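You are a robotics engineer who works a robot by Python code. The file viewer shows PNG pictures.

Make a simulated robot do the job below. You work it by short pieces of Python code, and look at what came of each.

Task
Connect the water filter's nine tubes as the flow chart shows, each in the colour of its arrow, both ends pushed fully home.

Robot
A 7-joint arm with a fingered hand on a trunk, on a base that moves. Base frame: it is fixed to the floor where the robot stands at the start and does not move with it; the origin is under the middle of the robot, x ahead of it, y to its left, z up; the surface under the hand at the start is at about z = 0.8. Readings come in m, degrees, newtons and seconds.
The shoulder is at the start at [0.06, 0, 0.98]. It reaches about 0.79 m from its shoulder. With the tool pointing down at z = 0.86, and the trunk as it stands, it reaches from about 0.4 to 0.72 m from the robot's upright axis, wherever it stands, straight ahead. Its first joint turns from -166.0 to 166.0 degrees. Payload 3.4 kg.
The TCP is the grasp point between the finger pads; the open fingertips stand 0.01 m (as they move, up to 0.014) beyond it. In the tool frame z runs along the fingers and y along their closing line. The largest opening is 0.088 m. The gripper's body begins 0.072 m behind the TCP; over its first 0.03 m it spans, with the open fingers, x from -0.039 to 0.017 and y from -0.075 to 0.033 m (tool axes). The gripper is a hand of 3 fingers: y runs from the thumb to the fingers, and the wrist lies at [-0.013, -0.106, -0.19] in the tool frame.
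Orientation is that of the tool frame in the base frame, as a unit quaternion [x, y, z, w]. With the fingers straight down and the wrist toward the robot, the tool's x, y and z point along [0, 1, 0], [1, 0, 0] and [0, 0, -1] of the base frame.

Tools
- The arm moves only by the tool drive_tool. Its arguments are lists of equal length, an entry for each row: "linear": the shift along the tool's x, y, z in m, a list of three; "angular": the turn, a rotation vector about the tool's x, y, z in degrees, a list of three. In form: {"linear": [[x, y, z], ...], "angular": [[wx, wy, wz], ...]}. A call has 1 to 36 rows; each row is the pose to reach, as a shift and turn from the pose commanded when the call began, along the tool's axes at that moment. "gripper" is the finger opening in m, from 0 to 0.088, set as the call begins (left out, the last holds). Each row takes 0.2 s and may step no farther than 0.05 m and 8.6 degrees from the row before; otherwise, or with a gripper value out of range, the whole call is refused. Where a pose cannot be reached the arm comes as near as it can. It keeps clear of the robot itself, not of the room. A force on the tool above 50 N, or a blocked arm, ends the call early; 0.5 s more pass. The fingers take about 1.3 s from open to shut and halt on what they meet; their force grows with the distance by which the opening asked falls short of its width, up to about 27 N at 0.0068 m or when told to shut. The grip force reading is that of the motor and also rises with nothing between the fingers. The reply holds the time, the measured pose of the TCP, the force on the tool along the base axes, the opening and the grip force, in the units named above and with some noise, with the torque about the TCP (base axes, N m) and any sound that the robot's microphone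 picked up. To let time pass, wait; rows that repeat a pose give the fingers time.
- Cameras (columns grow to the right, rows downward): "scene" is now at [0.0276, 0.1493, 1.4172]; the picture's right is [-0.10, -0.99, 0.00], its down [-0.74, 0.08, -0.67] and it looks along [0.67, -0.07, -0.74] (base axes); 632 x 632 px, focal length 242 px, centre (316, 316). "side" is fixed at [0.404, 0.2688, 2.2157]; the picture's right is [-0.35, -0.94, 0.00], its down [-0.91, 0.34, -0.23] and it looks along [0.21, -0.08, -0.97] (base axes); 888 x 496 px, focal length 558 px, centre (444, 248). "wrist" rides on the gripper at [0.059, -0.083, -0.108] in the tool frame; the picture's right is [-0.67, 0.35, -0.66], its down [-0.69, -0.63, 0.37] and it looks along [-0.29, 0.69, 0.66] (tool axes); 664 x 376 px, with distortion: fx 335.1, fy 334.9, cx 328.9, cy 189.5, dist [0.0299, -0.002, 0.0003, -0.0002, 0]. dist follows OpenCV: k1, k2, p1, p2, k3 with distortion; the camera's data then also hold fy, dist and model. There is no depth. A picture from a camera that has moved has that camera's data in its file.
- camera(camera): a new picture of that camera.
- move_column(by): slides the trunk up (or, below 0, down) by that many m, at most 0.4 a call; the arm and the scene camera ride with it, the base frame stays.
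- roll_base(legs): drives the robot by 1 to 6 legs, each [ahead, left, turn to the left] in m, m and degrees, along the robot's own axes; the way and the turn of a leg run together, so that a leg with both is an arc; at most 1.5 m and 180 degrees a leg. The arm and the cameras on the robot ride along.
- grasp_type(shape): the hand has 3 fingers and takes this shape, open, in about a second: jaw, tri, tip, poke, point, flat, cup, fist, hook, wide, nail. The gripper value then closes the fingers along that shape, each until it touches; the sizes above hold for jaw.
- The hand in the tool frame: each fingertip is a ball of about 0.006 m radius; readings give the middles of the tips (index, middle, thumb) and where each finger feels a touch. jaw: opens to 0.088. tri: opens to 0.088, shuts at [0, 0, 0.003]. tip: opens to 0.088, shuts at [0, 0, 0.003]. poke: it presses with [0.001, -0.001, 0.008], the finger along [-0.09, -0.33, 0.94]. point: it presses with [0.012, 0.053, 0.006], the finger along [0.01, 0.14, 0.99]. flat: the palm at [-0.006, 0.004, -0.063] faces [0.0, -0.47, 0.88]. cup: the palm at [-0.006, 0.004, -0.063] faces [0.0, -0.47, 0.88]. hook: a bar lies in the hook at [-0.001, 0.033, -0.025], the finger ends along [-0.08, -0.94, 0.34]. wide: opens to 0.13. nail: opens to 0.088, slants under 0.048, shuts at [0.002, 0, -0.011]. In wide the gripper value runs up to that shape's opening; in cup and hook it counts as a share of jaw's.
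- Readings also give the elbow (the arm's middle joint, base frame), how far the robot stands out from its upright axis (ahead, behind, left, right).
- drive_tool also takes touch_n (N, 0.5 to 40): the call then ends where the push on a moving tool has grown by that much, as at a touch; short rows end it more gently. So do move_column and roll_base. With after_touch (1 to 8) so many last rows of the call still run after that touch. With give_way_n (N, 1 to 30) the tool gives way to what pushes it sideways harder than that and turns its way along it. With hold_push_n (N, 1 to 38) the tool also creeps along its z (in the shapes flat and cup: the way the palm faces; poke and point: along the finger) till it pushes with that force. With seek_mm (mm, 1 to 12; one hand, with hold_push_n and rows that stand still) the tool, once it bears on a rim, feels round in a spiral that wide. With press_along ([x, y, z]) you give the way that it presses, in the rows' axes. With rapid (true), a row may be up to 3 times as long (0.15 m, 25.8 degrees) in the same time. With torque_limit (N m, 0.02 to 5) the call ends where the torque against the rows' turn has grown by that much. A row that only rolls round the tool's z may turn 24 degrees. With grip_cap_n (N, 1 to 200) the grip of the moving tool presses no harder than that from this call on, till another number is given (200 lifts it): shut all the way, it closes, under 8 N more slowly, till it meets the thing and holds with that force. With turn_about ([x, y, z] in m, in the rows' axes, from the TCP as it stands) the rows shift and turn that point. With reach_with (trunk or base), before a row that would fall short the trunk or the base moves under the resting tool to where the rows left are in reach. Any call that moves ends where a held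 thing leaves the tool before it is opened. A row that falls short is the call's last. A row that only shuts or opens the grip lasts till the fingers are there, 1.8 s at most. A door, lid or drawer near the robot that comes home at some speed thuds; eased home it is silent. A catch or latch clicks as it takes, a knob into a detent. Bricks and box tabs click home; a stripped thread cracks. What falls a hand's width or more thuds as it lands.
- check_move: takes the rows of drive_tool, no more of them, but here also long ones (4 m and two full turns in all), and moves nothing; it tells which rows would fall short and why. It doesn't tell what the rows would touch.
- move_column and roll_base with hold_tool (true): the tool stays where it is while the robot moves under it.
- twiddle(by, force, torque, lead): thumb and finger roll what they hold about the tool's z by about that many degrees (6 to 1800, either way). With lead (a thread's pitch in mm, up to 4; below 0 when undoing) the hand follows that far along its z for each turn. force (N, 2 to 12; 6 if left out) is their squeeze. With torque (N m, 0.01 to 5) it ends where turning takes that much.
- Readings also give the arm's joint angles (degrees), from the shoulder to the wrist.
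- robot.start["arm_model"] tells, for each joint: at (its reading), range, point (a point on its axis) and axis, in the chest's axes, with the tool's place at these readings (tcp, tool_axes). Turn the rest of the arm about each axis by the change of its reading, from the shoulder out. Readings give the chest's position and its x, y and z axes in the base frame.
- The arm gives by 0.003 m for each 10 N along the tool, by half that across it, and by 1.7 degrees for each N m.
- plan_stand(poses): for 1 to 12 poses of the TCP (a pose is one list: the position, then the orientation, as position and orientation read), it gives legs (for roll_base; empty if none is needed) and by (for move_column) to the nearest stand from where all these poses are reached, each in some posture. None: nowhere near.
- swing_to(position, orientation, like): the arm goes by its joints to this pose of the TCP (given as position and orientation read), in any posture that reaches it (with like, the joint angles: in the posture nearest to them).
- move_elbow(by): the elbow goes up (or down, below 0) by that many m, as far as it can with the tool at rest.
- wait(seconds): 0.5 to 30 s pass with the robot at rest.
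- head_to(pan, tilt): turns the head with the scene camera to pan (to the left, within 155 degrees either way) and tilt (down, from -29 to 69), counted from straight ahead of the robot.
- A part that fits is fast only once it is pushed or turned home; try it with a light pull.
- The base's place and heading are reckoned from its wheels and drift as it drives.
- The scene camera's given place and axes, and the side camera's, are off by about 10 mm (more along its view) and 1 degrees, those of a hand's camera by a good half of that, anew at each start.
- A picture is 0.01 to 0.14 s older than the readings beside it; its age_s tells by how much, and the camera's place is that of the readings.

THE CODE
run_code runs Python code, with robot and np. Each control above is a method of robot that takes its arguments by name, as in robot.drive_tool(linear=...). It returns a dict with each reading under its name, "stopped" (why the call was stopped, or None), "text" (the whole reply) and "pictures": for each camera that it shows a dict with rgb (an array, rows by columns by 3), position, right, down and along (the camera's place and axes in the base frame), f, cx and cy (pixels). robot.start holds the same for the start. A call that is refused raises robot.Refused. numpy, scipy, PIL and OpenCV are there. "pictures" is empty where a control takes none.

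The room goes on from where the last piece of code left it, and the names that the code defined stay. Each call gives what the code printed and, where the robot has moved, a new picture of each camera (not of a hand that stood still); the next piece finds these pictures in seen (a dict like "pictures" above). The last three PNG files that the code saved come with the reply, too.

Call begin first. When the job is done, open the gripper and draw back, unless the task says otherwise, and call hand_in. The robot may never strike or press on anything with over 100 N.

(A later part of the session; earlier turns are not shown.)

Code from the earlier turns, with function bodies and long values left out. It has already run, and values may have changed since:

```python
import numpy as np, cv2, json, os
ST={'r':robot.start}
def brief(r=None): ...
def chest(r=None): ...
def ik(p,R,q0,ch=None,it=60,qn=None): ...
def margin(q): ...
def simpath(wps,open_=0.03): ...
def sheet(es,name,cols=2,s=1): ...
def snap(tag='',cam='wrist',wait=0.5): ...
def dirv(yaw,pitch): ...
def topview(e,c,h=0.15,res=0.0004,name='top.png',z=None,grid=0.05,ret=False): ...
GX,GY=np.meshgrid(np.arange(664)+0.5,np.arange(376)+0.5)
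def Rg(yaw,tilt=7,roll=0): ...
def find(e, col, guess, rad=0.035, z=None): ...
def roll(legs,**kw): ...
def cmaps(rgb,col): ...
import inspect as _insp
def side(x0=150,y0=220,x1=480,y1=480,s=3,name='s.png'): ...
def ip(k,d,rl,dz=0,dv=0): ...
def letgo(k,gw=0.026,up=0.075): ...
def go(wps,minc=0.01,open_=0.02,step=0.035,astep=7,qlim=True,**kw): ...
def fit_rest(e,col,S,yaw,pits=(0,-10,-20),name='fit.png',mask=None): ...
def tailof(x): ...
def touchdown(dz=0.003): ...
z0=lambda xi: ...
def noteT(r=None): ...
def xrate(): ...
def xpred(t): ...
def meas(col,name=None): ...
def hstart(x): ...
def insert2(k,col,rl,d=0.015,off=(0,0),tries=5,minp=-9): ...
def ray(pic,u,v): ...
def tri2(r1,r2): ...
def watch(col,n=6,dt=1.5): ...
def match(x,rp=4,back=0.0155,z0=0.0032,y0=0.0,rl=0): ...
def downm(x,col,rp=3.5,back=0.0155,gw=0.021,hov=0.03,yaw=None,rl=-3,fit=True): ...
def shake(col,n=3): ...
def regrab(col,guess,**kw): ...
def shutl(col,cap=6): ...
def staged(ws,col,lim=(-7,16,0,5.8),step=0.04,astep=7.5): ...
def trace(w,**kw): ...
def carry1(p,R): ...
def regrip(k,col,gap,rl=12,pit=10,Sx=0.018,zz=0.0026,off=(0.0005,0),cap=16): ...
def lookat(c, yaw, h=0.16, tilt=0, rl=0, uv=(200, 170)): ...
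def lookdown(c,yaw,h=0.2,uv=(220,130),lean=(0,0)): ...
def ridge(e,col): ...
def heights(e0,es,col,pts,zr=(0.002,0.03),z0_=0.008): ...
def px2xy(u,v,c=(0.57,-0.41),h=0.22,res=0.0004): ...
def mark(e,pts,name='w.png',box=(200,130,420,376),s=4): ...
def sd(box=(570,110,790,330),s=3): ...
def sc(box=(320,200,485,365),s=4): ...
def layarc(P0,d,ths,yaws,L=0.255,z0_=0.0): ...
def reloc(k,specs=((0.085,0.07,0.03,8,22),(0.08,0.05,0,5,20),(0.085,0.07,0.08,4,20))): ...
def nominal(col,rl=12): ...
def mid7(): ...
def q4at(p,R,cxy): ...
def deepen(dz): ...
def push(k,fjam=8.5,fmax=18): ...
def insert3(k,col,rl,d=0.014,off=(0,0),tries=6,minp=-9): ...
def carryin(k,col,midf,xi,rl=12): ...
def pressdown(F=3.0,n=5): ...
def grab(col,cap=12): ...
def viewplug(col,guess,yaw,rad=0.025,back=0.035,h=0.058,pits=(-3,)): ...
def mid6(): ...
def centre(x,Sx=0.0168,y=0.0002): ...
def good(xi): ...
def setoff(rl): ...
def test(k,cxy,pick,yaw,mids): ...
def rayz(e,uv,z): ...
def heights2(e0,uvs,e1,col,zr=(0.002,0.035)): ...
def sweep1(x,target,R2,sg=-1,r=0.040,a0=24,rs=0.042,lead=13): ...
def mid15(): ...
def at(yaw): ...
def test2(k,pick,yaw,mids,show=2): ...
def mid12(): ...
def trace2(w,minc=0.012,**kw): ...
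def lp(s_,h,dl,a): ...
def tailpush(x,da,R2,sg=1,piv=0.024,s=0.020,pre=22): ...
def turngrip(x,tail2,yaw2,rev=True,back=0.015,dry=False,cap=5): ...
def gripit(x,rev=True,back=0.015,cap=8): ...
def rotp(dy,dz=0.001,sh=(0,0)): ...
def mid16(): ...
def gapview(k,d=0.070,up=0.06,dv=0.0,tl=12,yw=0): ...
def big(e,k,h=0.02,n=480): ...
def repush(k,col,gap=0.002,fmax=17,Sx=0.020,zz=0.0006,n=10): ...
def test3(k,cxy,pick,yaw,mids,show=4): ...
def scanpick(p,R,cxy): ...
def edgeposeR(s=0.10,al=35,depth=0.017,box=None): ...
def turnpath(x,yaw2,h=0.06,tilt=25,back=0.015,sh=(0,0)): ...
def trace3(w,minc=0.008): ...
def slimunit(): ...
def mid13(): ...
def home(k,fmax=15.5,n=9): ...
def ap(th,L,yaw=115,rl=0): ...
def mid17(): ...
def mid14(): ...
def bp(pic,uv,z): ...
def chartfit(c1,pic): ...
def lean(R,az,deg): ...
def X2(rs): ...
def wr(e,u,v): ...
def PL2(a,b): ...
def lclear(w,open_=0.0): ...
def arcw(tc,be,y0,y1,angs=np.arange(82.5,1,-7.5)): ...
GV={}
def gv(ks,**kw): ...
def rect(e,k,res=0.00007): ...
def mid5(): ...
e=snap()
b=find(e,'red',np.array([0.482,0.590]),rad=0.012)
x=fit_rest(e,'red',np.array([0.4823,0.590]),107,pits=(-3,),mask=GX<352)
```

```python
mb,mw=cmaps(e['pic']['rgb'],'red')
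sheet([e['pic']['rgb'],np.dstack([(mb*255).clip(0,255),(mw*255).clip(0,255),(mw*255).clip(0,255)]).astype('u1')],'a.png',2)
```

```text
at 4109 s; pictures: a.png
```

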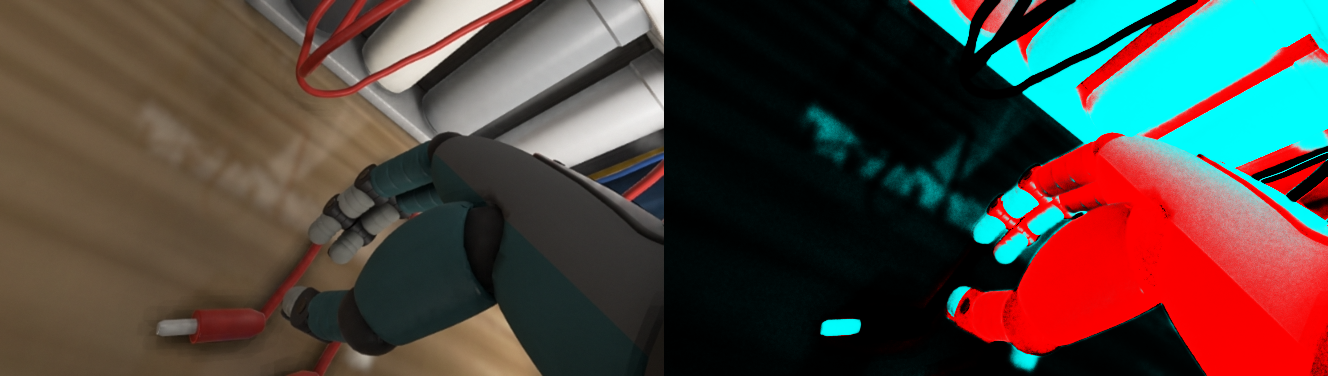

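```python
x=fit_rest(e,'r',np.array([0.4823,0.590]),107,pits=(-3,),mask=GX<352); print(x,tailof(x))
turngrip(x,np.array([0.500,0.560]),75,rev=False,back=0.0135,dry=True); print(ST['r']['joint angles'])
```

```text
[  0.482    0.5915   0.8075 107.2689   1.5854] -> [  0.4818   0.5917   0.8081 106.737    2.5509] res 0.10 w 0.80 c 12.1 low 0.1
in hand S [ 16.4 -31.5  51.9] yaw -34.7 pitch 0.7
[  0.4818   0.5917   0.8081 106.737    2.5509] [0.4915 0.5592 0.8066]
-31.73702427247929 ({'table': 0.0045, 'unit': 0.1892, 'chart': 0.2465, 'low': 0.2029}, 0.0, array([ -24.,   40.,   16.,  127., -113.,   37.,  155.]), 5.8)
[-22.8, 28.3, 15.3, 131.3, -103.0, 33.1, 147.7]
at 4109 s; pictures: fit.png
```

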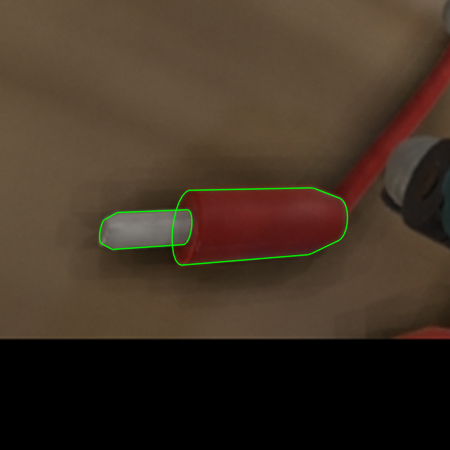

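```python
x2=x.copy(); x2[4]=0; c=x[:3]-dirv(x[3],0)*0.0135; x2[3]=100; x2[:3]=c+dirv(100,0)*0.0135
turngrip(x2,np.array([0.499,0.560]),74,rev=False,back=0.0135,dry=True)
e3=turngrip(x2,np.array([0.499,0.560]),74,rev=False,back=0.0135)
brief()
```

```text
-26.0 ({'table': 0.0045, 'unit': 0.1899, 'chart': 0.2588, 'low': 0.2036}, 0.0, array([ -25.,   40.,   16.,  126., -111.,   37.,  155.]), 10.2)
-26.0 ({'table': 0.0045, 'unit': 0.1899, 'chart': 0.2588, 'low': 0.2036}, 0.0, array([ -25.,   40.,   16.,  126., -111.,   37.,  155.]), 10.2)
z 0.8119
[[0.0043, 0.0068, 0.0032], [-0.0099, 0.0075, 0.0028], [0.0005, -0.0071, 0.0021]] 0.0117
t 4121.9 p [0.5052 0.5801 0.8397] x [0.271 0.961 0.054] z [ 0.016  0.052 -0.999] F [0.1, 0.3, -0.4] w 0.0211 gf 0.0 q [-6.7, 38.5, 33.9, 128.5, -109.2, 44.6, 145.2] stop None
at 4122 s; pictures: scene, wrist, side, a.png
```

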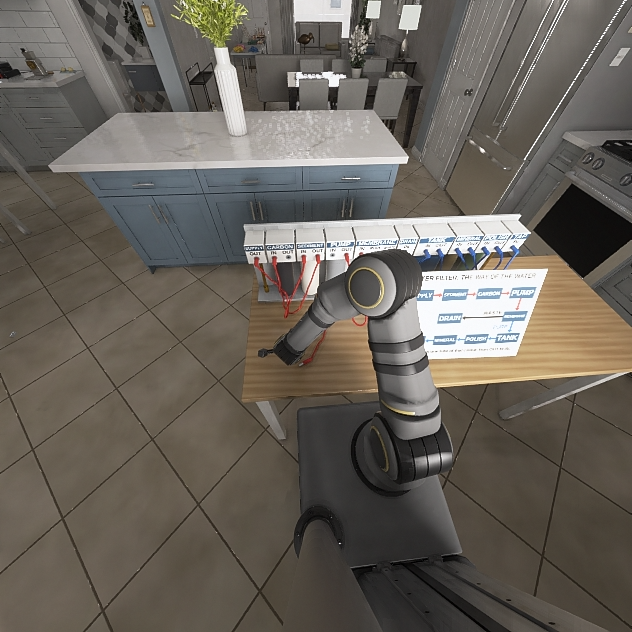

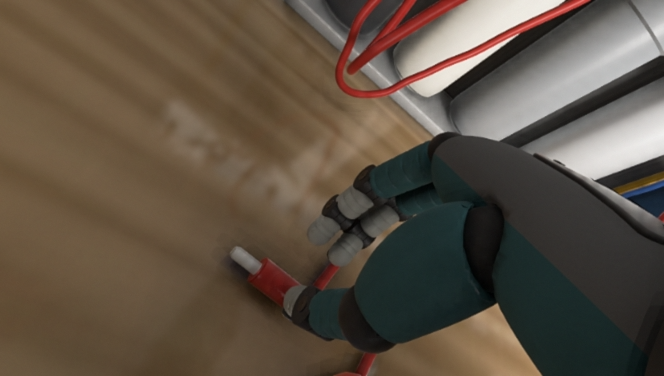

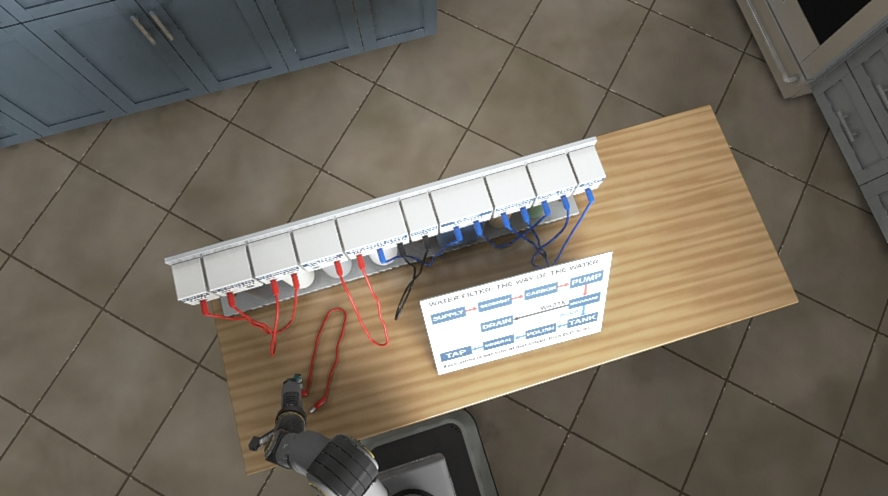

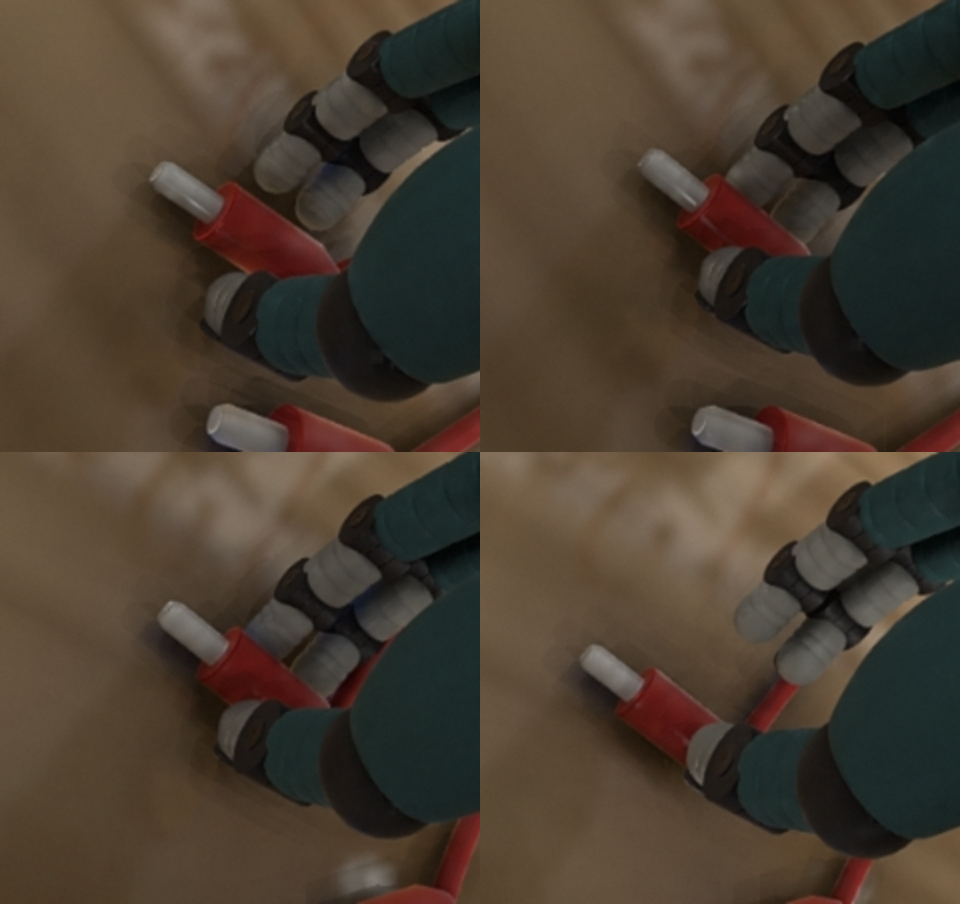

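```python
x,e=viewplug('r',np.array([0.508,0.592]),74,rad=0.012); print(x,tailof(x)); topview(e,(0.51,0.57),h=0.06,res=0.00025,name='a.png',grid=0.02); brief()
```

```text
[ 1.8371  0.507   0.5925 72.    ]
  [ 0.5068  0.5927  0.8071 76.0666  3.2588] -> [ 0.5069  0.5925  0.8071 75.1059  0.5881] res 0.32 w 0.86 c 22.1 low -0.0
in hand S [33.  -1.5 52.7] yaw -1.3 pitch 4.5
[ 0.5069  0.5925  0.8071 75.1059  0.5881] [0.4982 0.5597 0.8067]
t 4123.1 p [0.498  0.5554 0.8556] x [0.278 0.957 0.088] z [ 0.021  0.086 -0.996] F [0.8, 0.0, -0.3] w 0.0212 gf 0.0 q [-1.9, 31.6, 34.7, 134.6, -111.6, 40.1, 147.8] stop None
at 4123 s; pictures: scene, wrist, side, fit.png, a.png
```

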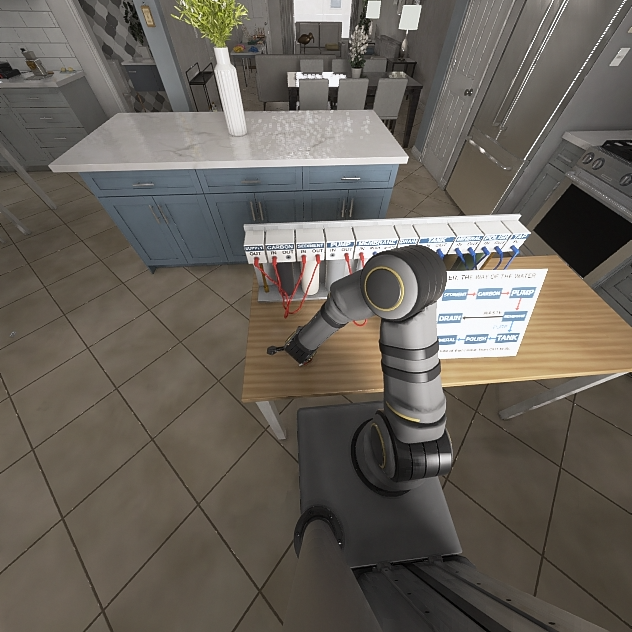

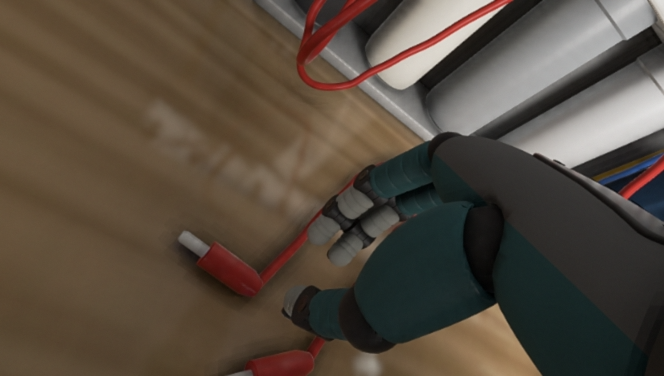

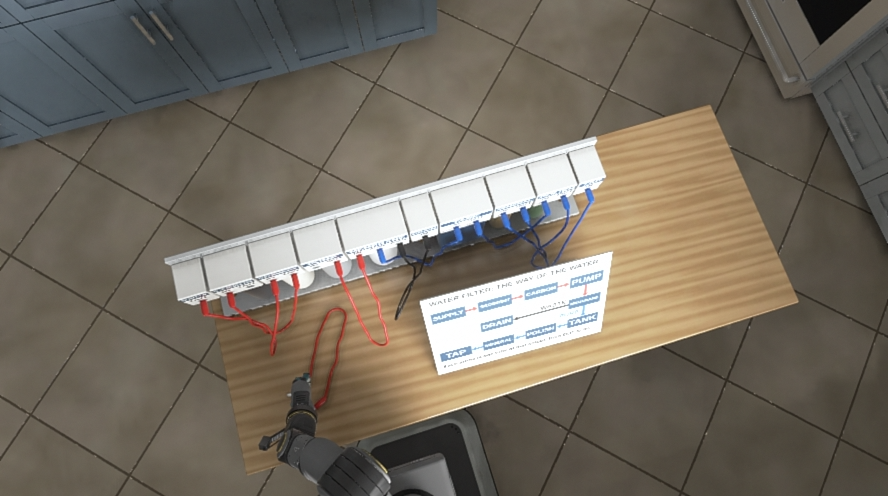

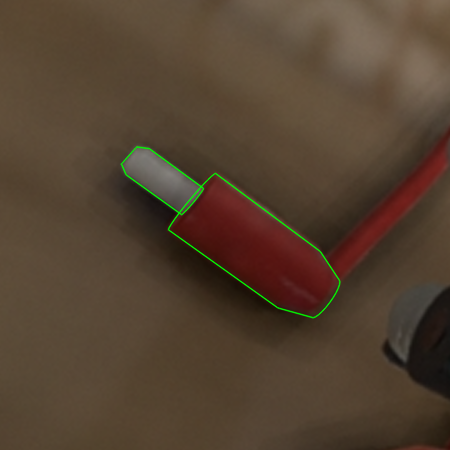

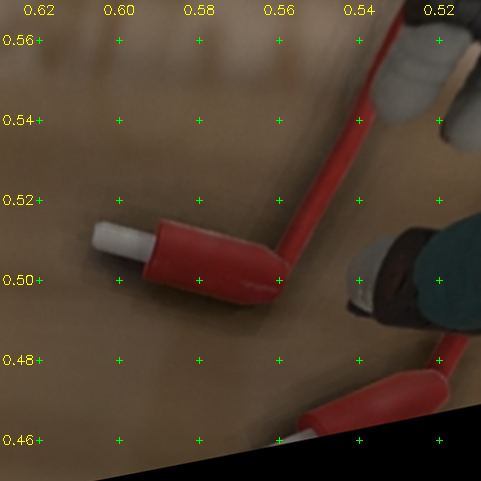

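```python
nominal('r')
def mid5(): return [((0.512,0.562,0.86),Rg(70,4,0)),((0.548,0.50,0.96),Rg(46,4,0)),((0.60,0.445,1.04),Rg(16,4,6)),ip(5,0.04,12,0.012,0.0)]
s=simpath(mid5()+[ip(5,-0.016,12)],0.01); print(s); assert s[1]<0.002
x=downm(x,'r',rp=5.5,rl=-1.5,gw=0.020,back=0.0162); centre(x); pressdown(3.0); xi=grab('r'); print(xi,good(xi))
if good(xi): res5=carryin(5,'r',mid5,xi)
```

```text
({'table': 0.0544, 'unit': 0.0043, 'chart': 0.1472, 'low': 0.0327}, 0.0001, array([ -0.,  56.,  29.,  43., -48.,  90., 114.]), 17.3)
down z 0.8107 q [-6.9, 44.8, 32.0, 129.0, -121.6, 47.9, 155.6] touch [None, None, [-0.0055, -0.0189, 0.0095]]
  [ 0.5071  0.5933  0.8073 88.2936 15.3948] -> [ 0.5063  0.5931  0.8081 77.1788  2.4315] res 0.13 w 0.83 c 12.7 low 0.2
in hand S [15.6 -0.4  4.2] yaw -2.1 pitch 3.1
z 0.8098 touch
pressed 2.7 z 0.8113 [None, [-0.0125, 0.0146, 0.0104], None]
press [0.06, -0.63, 3.9] [[0.0053, 0.0074, 0.0048], [-0.0098, 0.0059, 0.004], [-0.0003, -0.0079, 0.0028]]
  ih tip [31.5  0.5  5.9] yaw 2.7 pitch 4.3 z0 3.6 Sx 16.6 ty 3.9 y0 -0.9 zt 3.2 res 0.27 w 0.86
z0 3.58
[ 0.0166 -0.0002  0.0048  2.6668  4.2996] True
4140.2 [7.5, 39.0, 31.7, 71.4, -45.1, 82.0, 118.4] [[0.0044, 0.0063, 0.0039], [-0.0094, 0.006, 0.0031], [0.0006, -0.0079, 0.0033]] None
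  t 4141.1 tip [30.1  2.8 10.8] yaw 6.4 pitch 13.5 z0 3.5 Sx 15.6 res 0.18 w 0.83 rate 2.02
  t 4142.8 tip [30.   2.9 11.1] yaw 6.3 pitch 14.0 z0 3.7 Sx 15.5 res 0.35 w 0.90 rate 0.26
  try 0 off [0. 0.] t 4146.2 tip [-0.   0.8  0.3] F 1.6 stop
  t 4148.9 tip [29.9  2.8 11.3] yaw 5.7 pitch 13.4 z0 4.2 Sx 15.4 res 0.23 w 0.86 rate 0.10
  try 1 off [1.  1.5] t 4152.4 tip [0.5 0.9 2.7] F 0.6 stop
  t 4155.3 tip [29.7  3.1 11.9] yaw 6.2 pitch 14.6 z0 4.1 Sx 15.3 res 0.20 w 0.86 rate 0.11
  try 2 off [-1.  -1.5] t 4159.8 tip [-0.7 -1.9 -0.1] F 0.7 stop
  t 4162.6 tip [29.7  3.  11.9] yaw 6.1 pitch 14.5 z0 4.2 Sx 15.3 res 0.18 w 0.86 rate 0.08
  try 3 off [ 1.2 -0.8] t 4167.0 tip [1.4 0.1 0.8] F 0.8 stop
    on [ 1.4 -0.   1.8] F 4.7
  t 4171.2 tip [29.6  2.1 12.1] yaw 5.1 pitch 15.2 z0 4.1 Sx 15.2 res 0.19 w 0.86 rate 0.03
  try 4 off [-1.2  0.8] t 4175.8 tip [-1.  -1.7  3.4] F 0.6 stop
  t 4178.3 tip [30.2  1.9 11.4] yaw 5.5 pitch 14.8 z0 3.4 Sx 15.7 res 0.18 w 0.87 rate -0.05
  try 5 off [0. 0.] t 4182.1 tip [ 5.4 -1.4  0.2] F 0.8 stop
 tip [4.8 0.9 1.8] F [-2.3  0.5 -0.4] gf 16.2 heard None tx [3.9, -8.3, -0.2] 
 tip [6.3 1.3 1.8] F [-4.  -0.5 -0.3] gf 15.6 heard None tx [3.4, -8.6, 0.6] 
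 tip [7.2 0.7 1.8] F [-3.6 -0.7 -0.2] gf 15.8 heard None tx [3.4, -9.2, -0.9] 
 tip [ 9.1 -1.   1.5] F [-3.4  0.1 -0.2] gf 16.3 heard None tx [3.9, -9.2, -1.1] 
 tip [10.2 -0.4  1.9] F [-5.5 -0.6 -0.2] gf 16.5 heard None tx [3.8, -9.2, -0.9] 
 tip [10.8 -0.7  1.8] F [-7.7  0.4  0. ] gf 15.9 heard None tx [4.2, -8.7, -1.4] 
 tip [10.6 -1.3  1.5] F [-9.1 -0.1 -0.1] gf 15.8 heard None tx [4.6, -9.3, -1.4] 
 tip [12.7 -1.5  2.4] F [-11.1  -0.2   0.1] gf 16.4 heard None tx [4.2, -10.1, -1.3] 
 tip [13.8 -0.4  3. ] F [-14.    0.3  -0.3] gf 16.2 heard None tx [3.5, -9.3, -1.0] 
 tip [16.5 -1.2  2. ] F [-12.3   0.8  -0.3] gf 15.7 heard snap tx [3.7, -8.7, -0.7] 
snap
more tip [16.7 -1.1  2. ] F [-13.2   0.5  -0.7] gf 16.4 heard None tx [5.0, -9.2, -1.1] 
pull tip [12.5  0.8  0.9] F [4.8 0.7 2.8] gf 16.1 heard None tx [4.1, -9.4, 1.3] 
done
at 4202 s; pictures: scene, wrist, side, fit.png, ih.png, a.png
```

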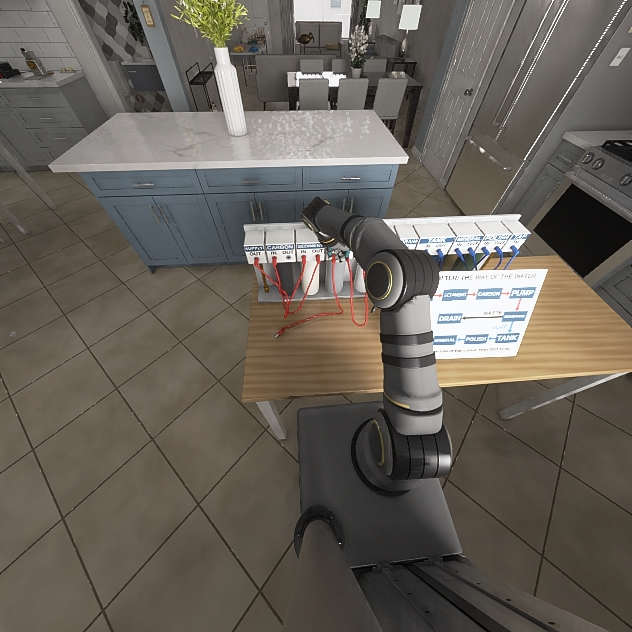

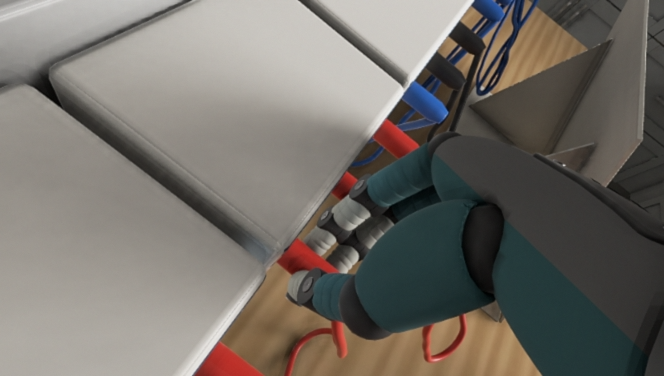

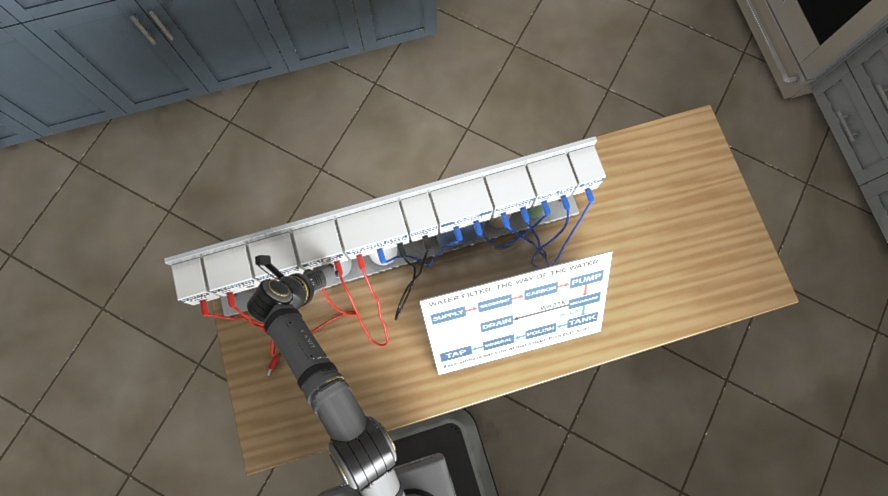

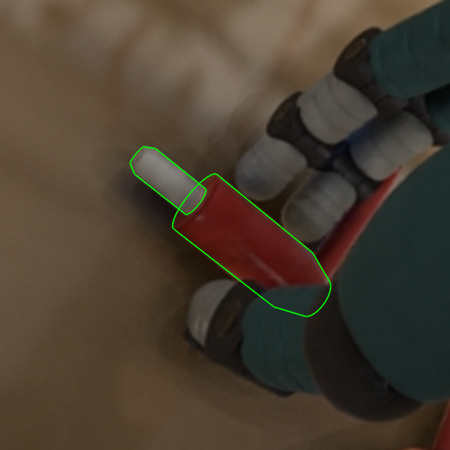

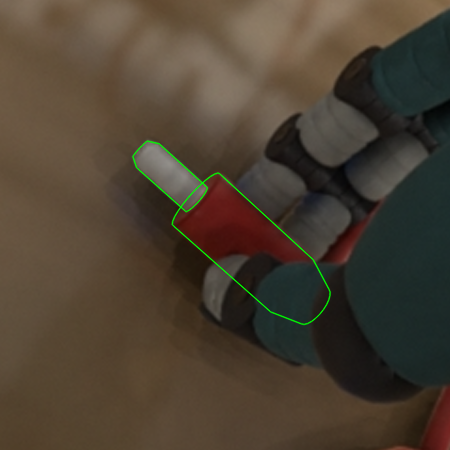

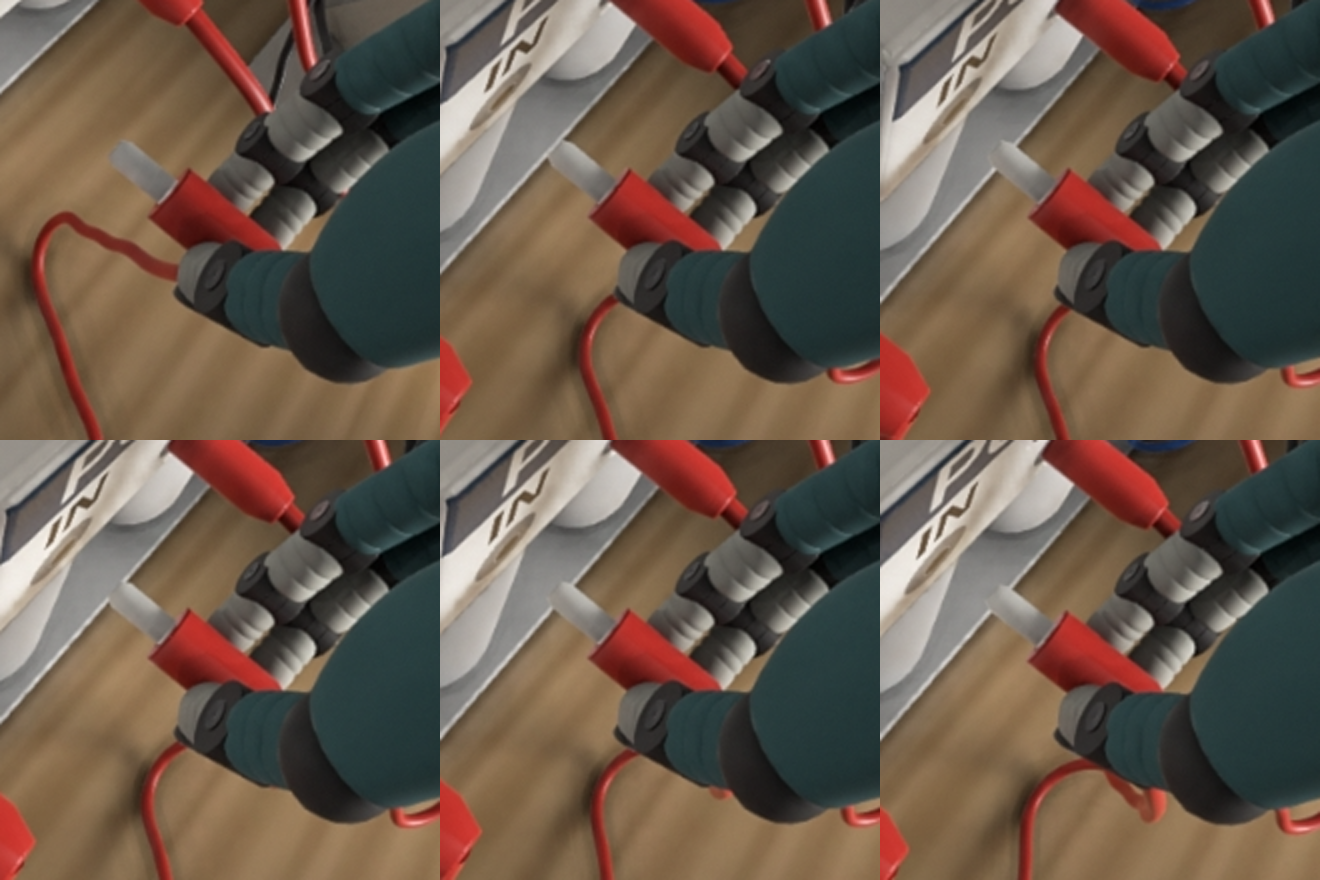

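```python
home(5); letgo(5,gw=0.022,up=0.05)
e=gapview(5,d=0.062,up=0.05,dv=0.015,tl=7); sheet([rect(e,5),rect(e,4),rect(e,6)],'a.png',3); side(200,250,420,450,4,'s.png');
```

```text
tip [15.6  1.   1.1] F [0.5 0.9 2.2] gf 15.9 heard None tx [4.9, -9.5, -1.2] 
 tip [16.4  0.9  2.1] F [-3.4  0.9  1.5] gf 16.1 heard None tx [5.2, -10.0, -1.4] 
 tip [15.8  1.2  1.7] F [-7.9  0.8  0.4] gf 15.6 heard None tx [5.0, -9.7, -1.7] 
 tip [15.7  1.1  1.6] F [-10.5  -0.4   0.7] gf 15.9 heard None tx [4.6, -8.9, -1.1] 
 tip [16.1  1.2  1.7] F [-12.   -0.4   0.8] gf 16.3 heard None tx [5.3, -8.2, -2.5] 
 tip [17.4 -0.2  2.8] F [-14.5  -0.6  -0.9] gf 15.8 heard None tx [4.1, -7.9, -1.8] 
 tip [17.7  1.3  1.4] F [-17.5  -1.8  -0.3] gf 15.8 heard None tx [4.5, -7.7, -2.3] 
 tip [17.5 -0.6  1.5] F [-6.8 -1.2  0.6] gf 15.8 heard None tx [5.1, -8.3, -1.9] 
cam to face 0.0145
at 4216 s; pictures: scene, wrist, side, a.png, s.png
```

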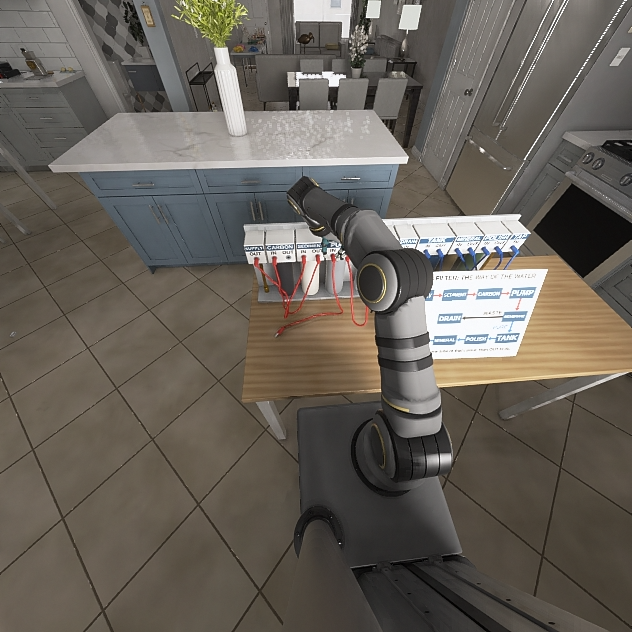

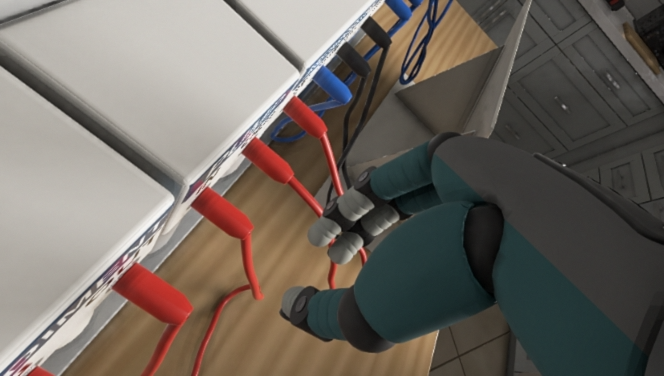

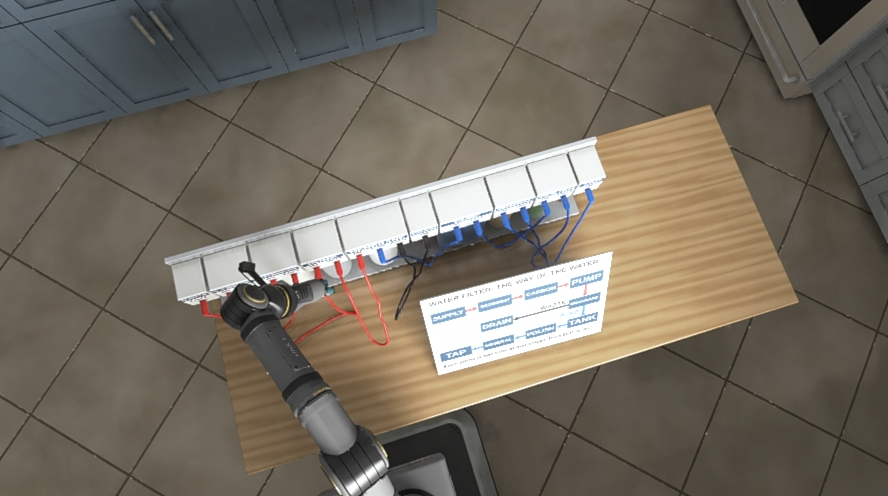

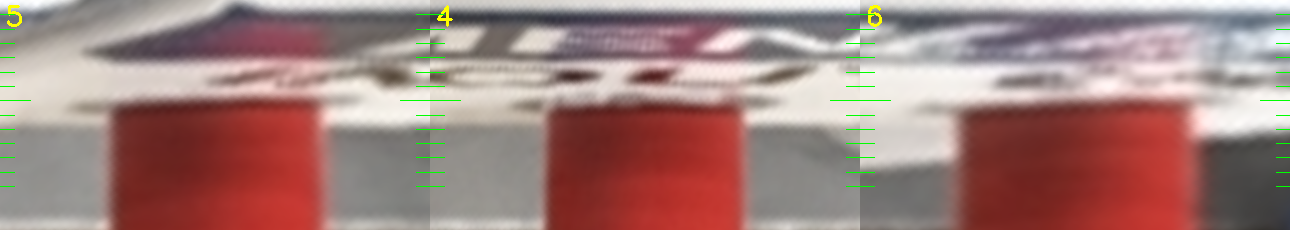

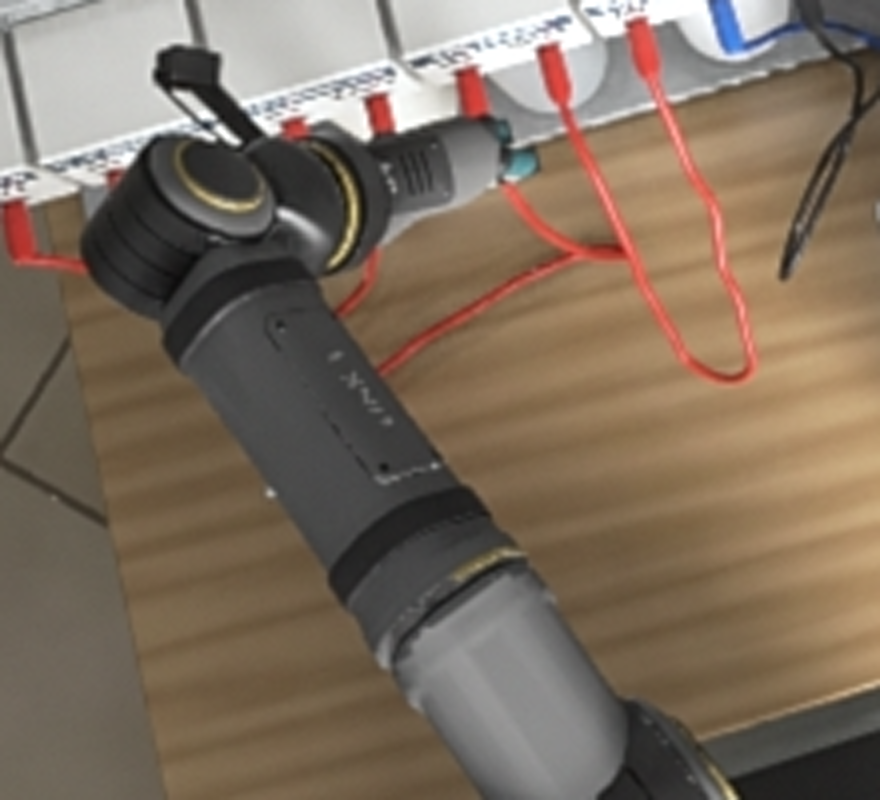

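```python
go([((0.60,0.42,1.12),Rg(-3,8,4)),((0.57,0.41,1.17),Rg(-3,8,0))],qlim=False)
roll([[-0.012,0,0],[0.003,0.15,0]]); roll([[0.014,0,0]])
reloc(2,specs=((0.085,0.07,0.06,8,22),(0.085,0.07,0,8,22),(0.08,0.065,-0.04,3,20),(0.10,0.06,0.02,-3,22))); brief()
nominal('r'); cxy=chest()[0][:2]; print([(k,q4at(*ip(k,-0.018,12),cxy)) for k in range(5)])
```

```text
roll stop: None None
chest [0.0948 0.551  1.1093] hdg -2.89
roll stop: None None
chest [0.109  0.5506 1.1093] hdg -2.89
ports seen [2]
shift mm/deg [ 0.08 -2.73  0.01  0.  ] sd [0.38 0.4  0.7  0.02] rms px 0.00
ports seen [2]
shift mm/deg [ 0.08 -0.55  0.    0.  ] sd [0.33 0.51 0.7  0.02] rms px 0.00
[2]
[2]
[2]
[2]
reloc 4 views shift [ 0.03  0.49  0.05 -0.  ] sd [0.41 0.4  0.49 0.3 ] px 0.03 last dv [-0.7 -0.4 -0. ]
[ 0.0002 -0.0028  0.0002] [0.7412 0.5592 1.0216] -3.3326873640614303
t 4230.7 p [0.6416 0.5846 1.0833] x [ 0.913 -0.154  0.377] z [ 0.392  0.081 -0.916] F [0.4, -0.4, -0.4] w 0.0214 gf 0.2 q [-4.3, 19.7, 19.8, 92.2, -44.7, 72.1, 140.8] stop None
[(0, (np.float64(7.0), 0.0072)), (1, (np.float64(37.0), 0.0)), (2, (np.float64(46.0), 0.0)), (3, (np.float64(51.0), 0.0)), (4, (np.float64(53.0), 0.0))]
at 4231 s; pictures: scene, wrist, side, a.png
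```

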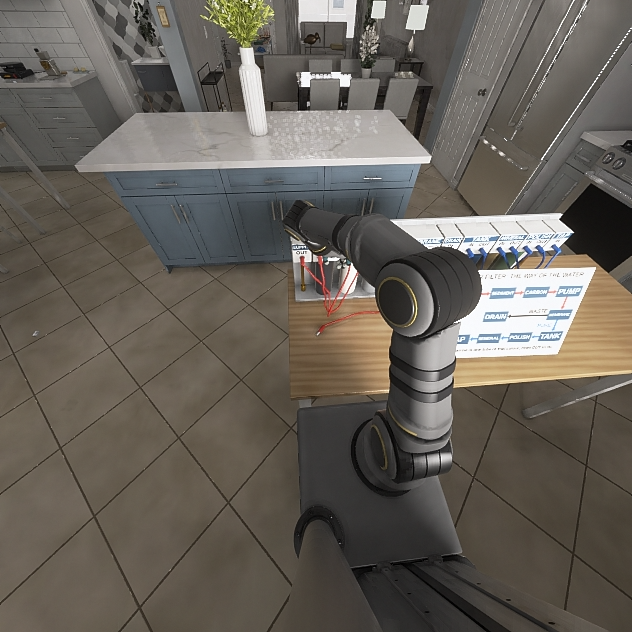

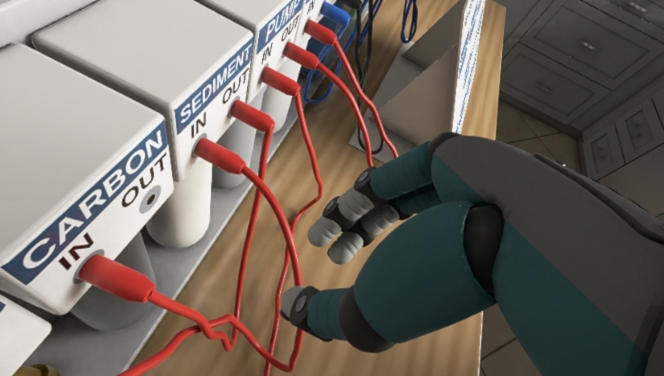

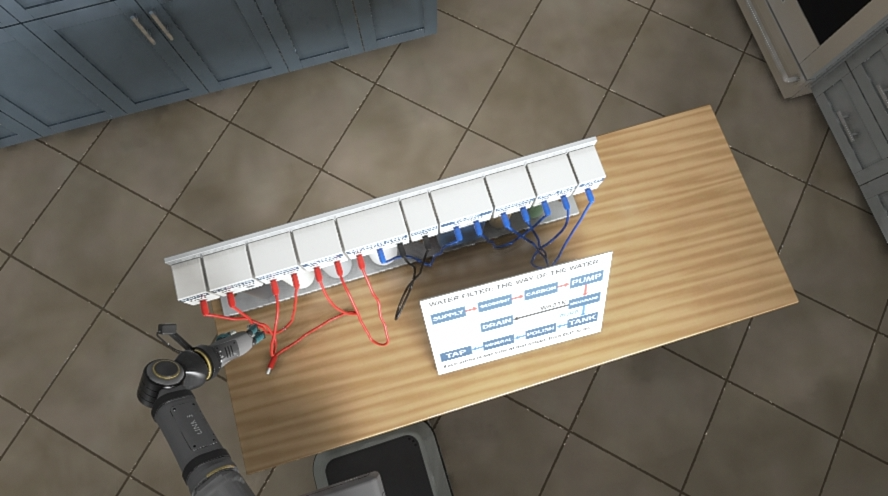

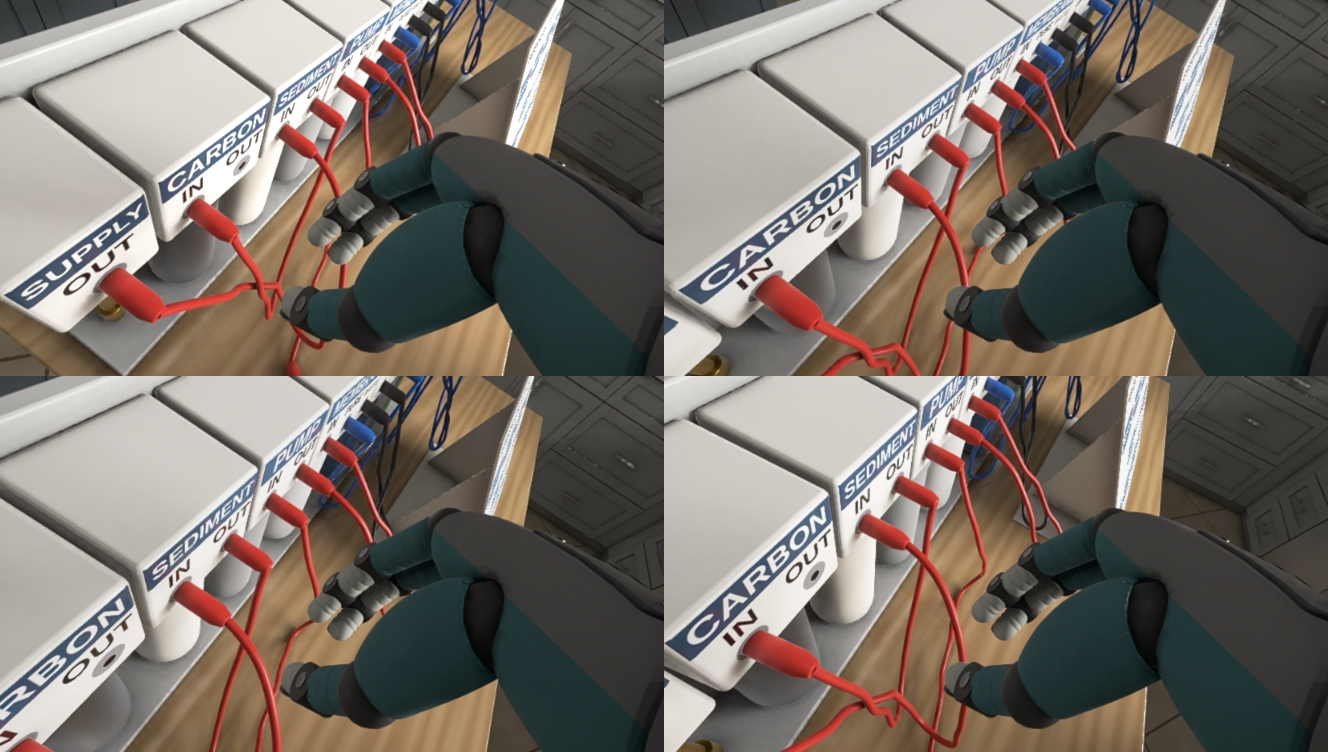

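```python
ims=[]
for k,dv,tl,d_ in ((3,0.01,7,0.062),(1,0.0,10,0.066),(0,0.0,14,0.074)):
    try:
        GV[k]=gapview(k,d=d_,up=0.048,dv=dv,tl=tl); ims.append(rect(GV[k],k)); print(ST['r']['joint angles'])
        if k==3: ims.append(rect(GV[3],4))
        if k==1: ims.append(rect(GV[1],0))
    except Exception as ex: print(k,ex)
sheet(ims,'a.png',3)
```

```text
cam to face 0.0174
[3.7, 34.3, 20.7, 70.8, -41.6, 81.7, 115.0]
cam to face 0.0233
[-6.5, 37.0, 20.9, 66.7, -42.6, 85.5, 124.8]
cam to face 0.0414
[-14.2, 37.8, 20.9, 66.1, -43.7, 86.0, 134.1]
at 4235 s; pictures: scene, wrist, side, a.png
```

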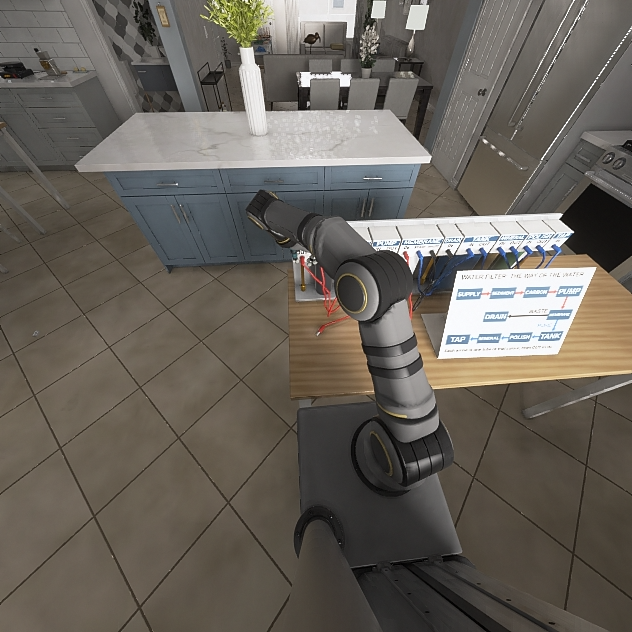

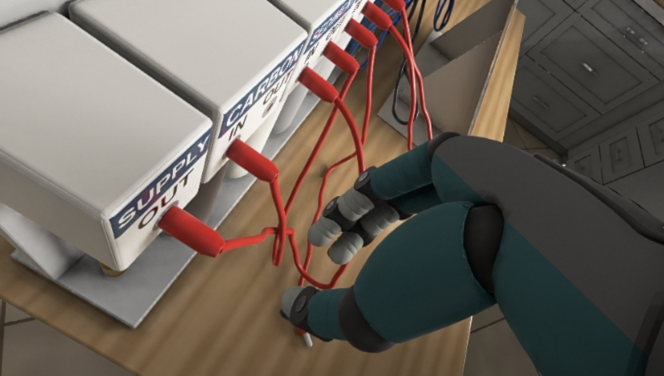

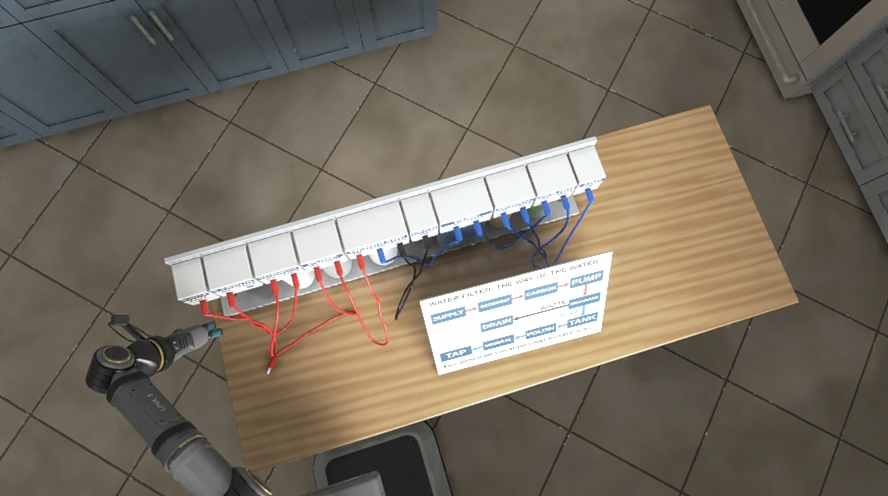

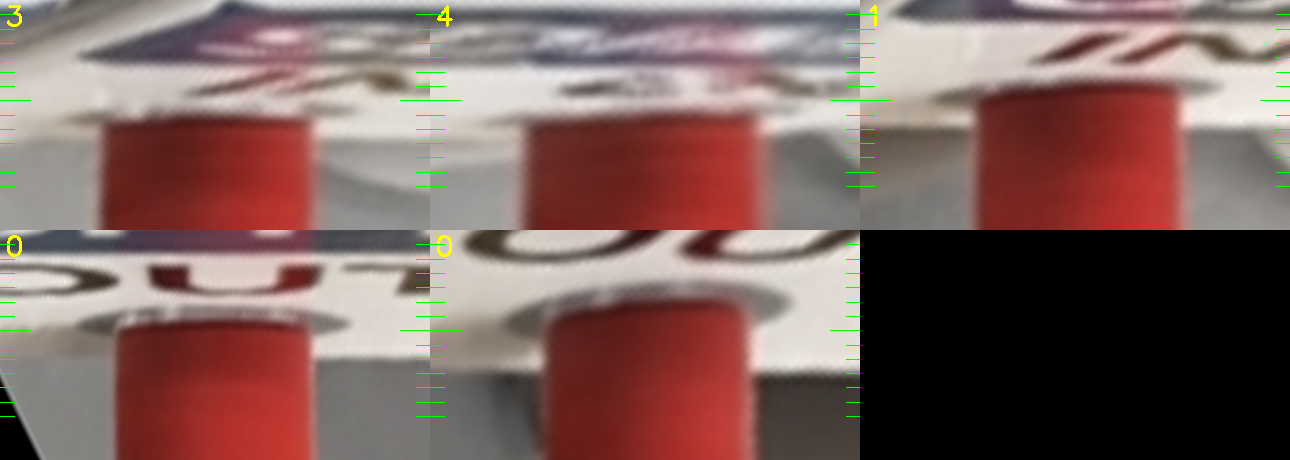

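```python
ims=[]
for k in (4,3):
    nominal('r'); go([ip(k,0.035,12,0.06)],minc=0.004,qlim=False)
    repush(k,'r',gap=0.001,fmax=14.5)
    e=gapview(k,d=0.062,up=0.05,dv=0.0,tl=7); ims.append(rect(e,k))
sheet(ims,'a.png',2)
```

```text
F [-0.7 -0.1 -0.1] [[0.0047, 0.0076, 0.0026], [-0.0072, 0.0067, 0.0019], [0.0004, -0.0055, 0.0013]] 0.0089
gf 16.2
 tip [13.2  2.   1.7] F [-2.3 -0.7 -0. ] gf 15.9 heard None tx [5.2, -7.1, 0.3] 
 tip [13.7  1.9  1.7] F [-5.1 -0.6 -0.1] gf 16.3 heard None tx [4.5, -7.0, -0.4] 
 tip [14.4  1.6  1.8] F [-6.6 -0.7 -0. ] gf 15.6 heard None tx [4.0, -8.7, 0.2] 
 tip [14.8  1.1  1.4] F [-9.  -0.7  0.1] gf 15.5 heard None tx [4.0, -7.9, -0.6] 
 tip [16.  -0.6  0.9] F [-10.   -1.2  -0.2] gf 15.7 heard None tx [3.7, -8.0, -0.5] 
 tip [16.2 -0.8  0.8] F [-13.5  -0.7  -0.4] gf 16.6 heard None tx [4.1, -7.4, -0.7] 
 tip [16.5 -0.9  0.9] F [-15.8  -1.1   0.1] gf 16.0 heard None tx [5.3, -8.2, -0.5] 
 tip [15.7 -0.8  0.9] F [-12.    0.6   0. ] gf 15.8 heard None tx [5.9, -8.2, -0.3] 
cam to face 0.017
F [ 0.7 -1.8 -0.1] [[0.0051, 0.008, 0.0039], [-0.0084, 0.0074, 0.003], [0.0001, -0.0055, 0.0018]] 0.0105
gf 11.2
  regrip F [-0.4 -2.  -0.2] [[0.0044, 0.008, 0.0031], [-0.0075, 0.0059, 0.0013], [0.0001, -0.0045, 0.0023]] 0.0061
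gf 16.1
 tip [13.7  1.9  1.7] F [-2.3 -2.5 -0.2] gf 16.0 heard None tx [4.7, -7.4, 0.5] 
 tip [13.8  1.9  2.8] F [-4.2 -1.9 -0. ] gf 15.9 heard None tx [5.0, -8.6, -0.8] 
 tip [14.   1.8  2.8] F [-5.2 -2.3 -0. ] gf 15.7 heard None tx [4.7, -8.3, -0.8] 
 tip [15.2  1.5  2.6] F [-7.4 -1.9 -0.2] gf 16.0 heard None tx [5.0, -7.1, -1.0] 
 tip [15.4  0.6  2.4] F [-10.4  -1.1   0.3] gf 16.4 heard None tx [5.0, -7.7, -1.3] 
 tip [15.5  0.4  1.8] F [-11.1  -0.4  -0.1] gf 15.8 heard None tx [5.1, -7.9, -2.3] 
 tip [15.8  0.4  1.8] F [-13.2  -1.   -0.4] gf 16.3 heard None tx [4.4, -8.0, -2.3] 
 tip [17.2 -0.2  1.9] F [-15.2  -1.1   0.2] gf 15.9 heard None tx [5.1, -8.1, -1.2] 
 tip [16.7 -0.1  2.2] F [-11.1  -0.2   0.6] gf 15.8 heard None tx [5.6, -7.8, -1.5] 
cam to face 0.0168
at 4282 s; pictures: scene, wrist, side, a.png
```

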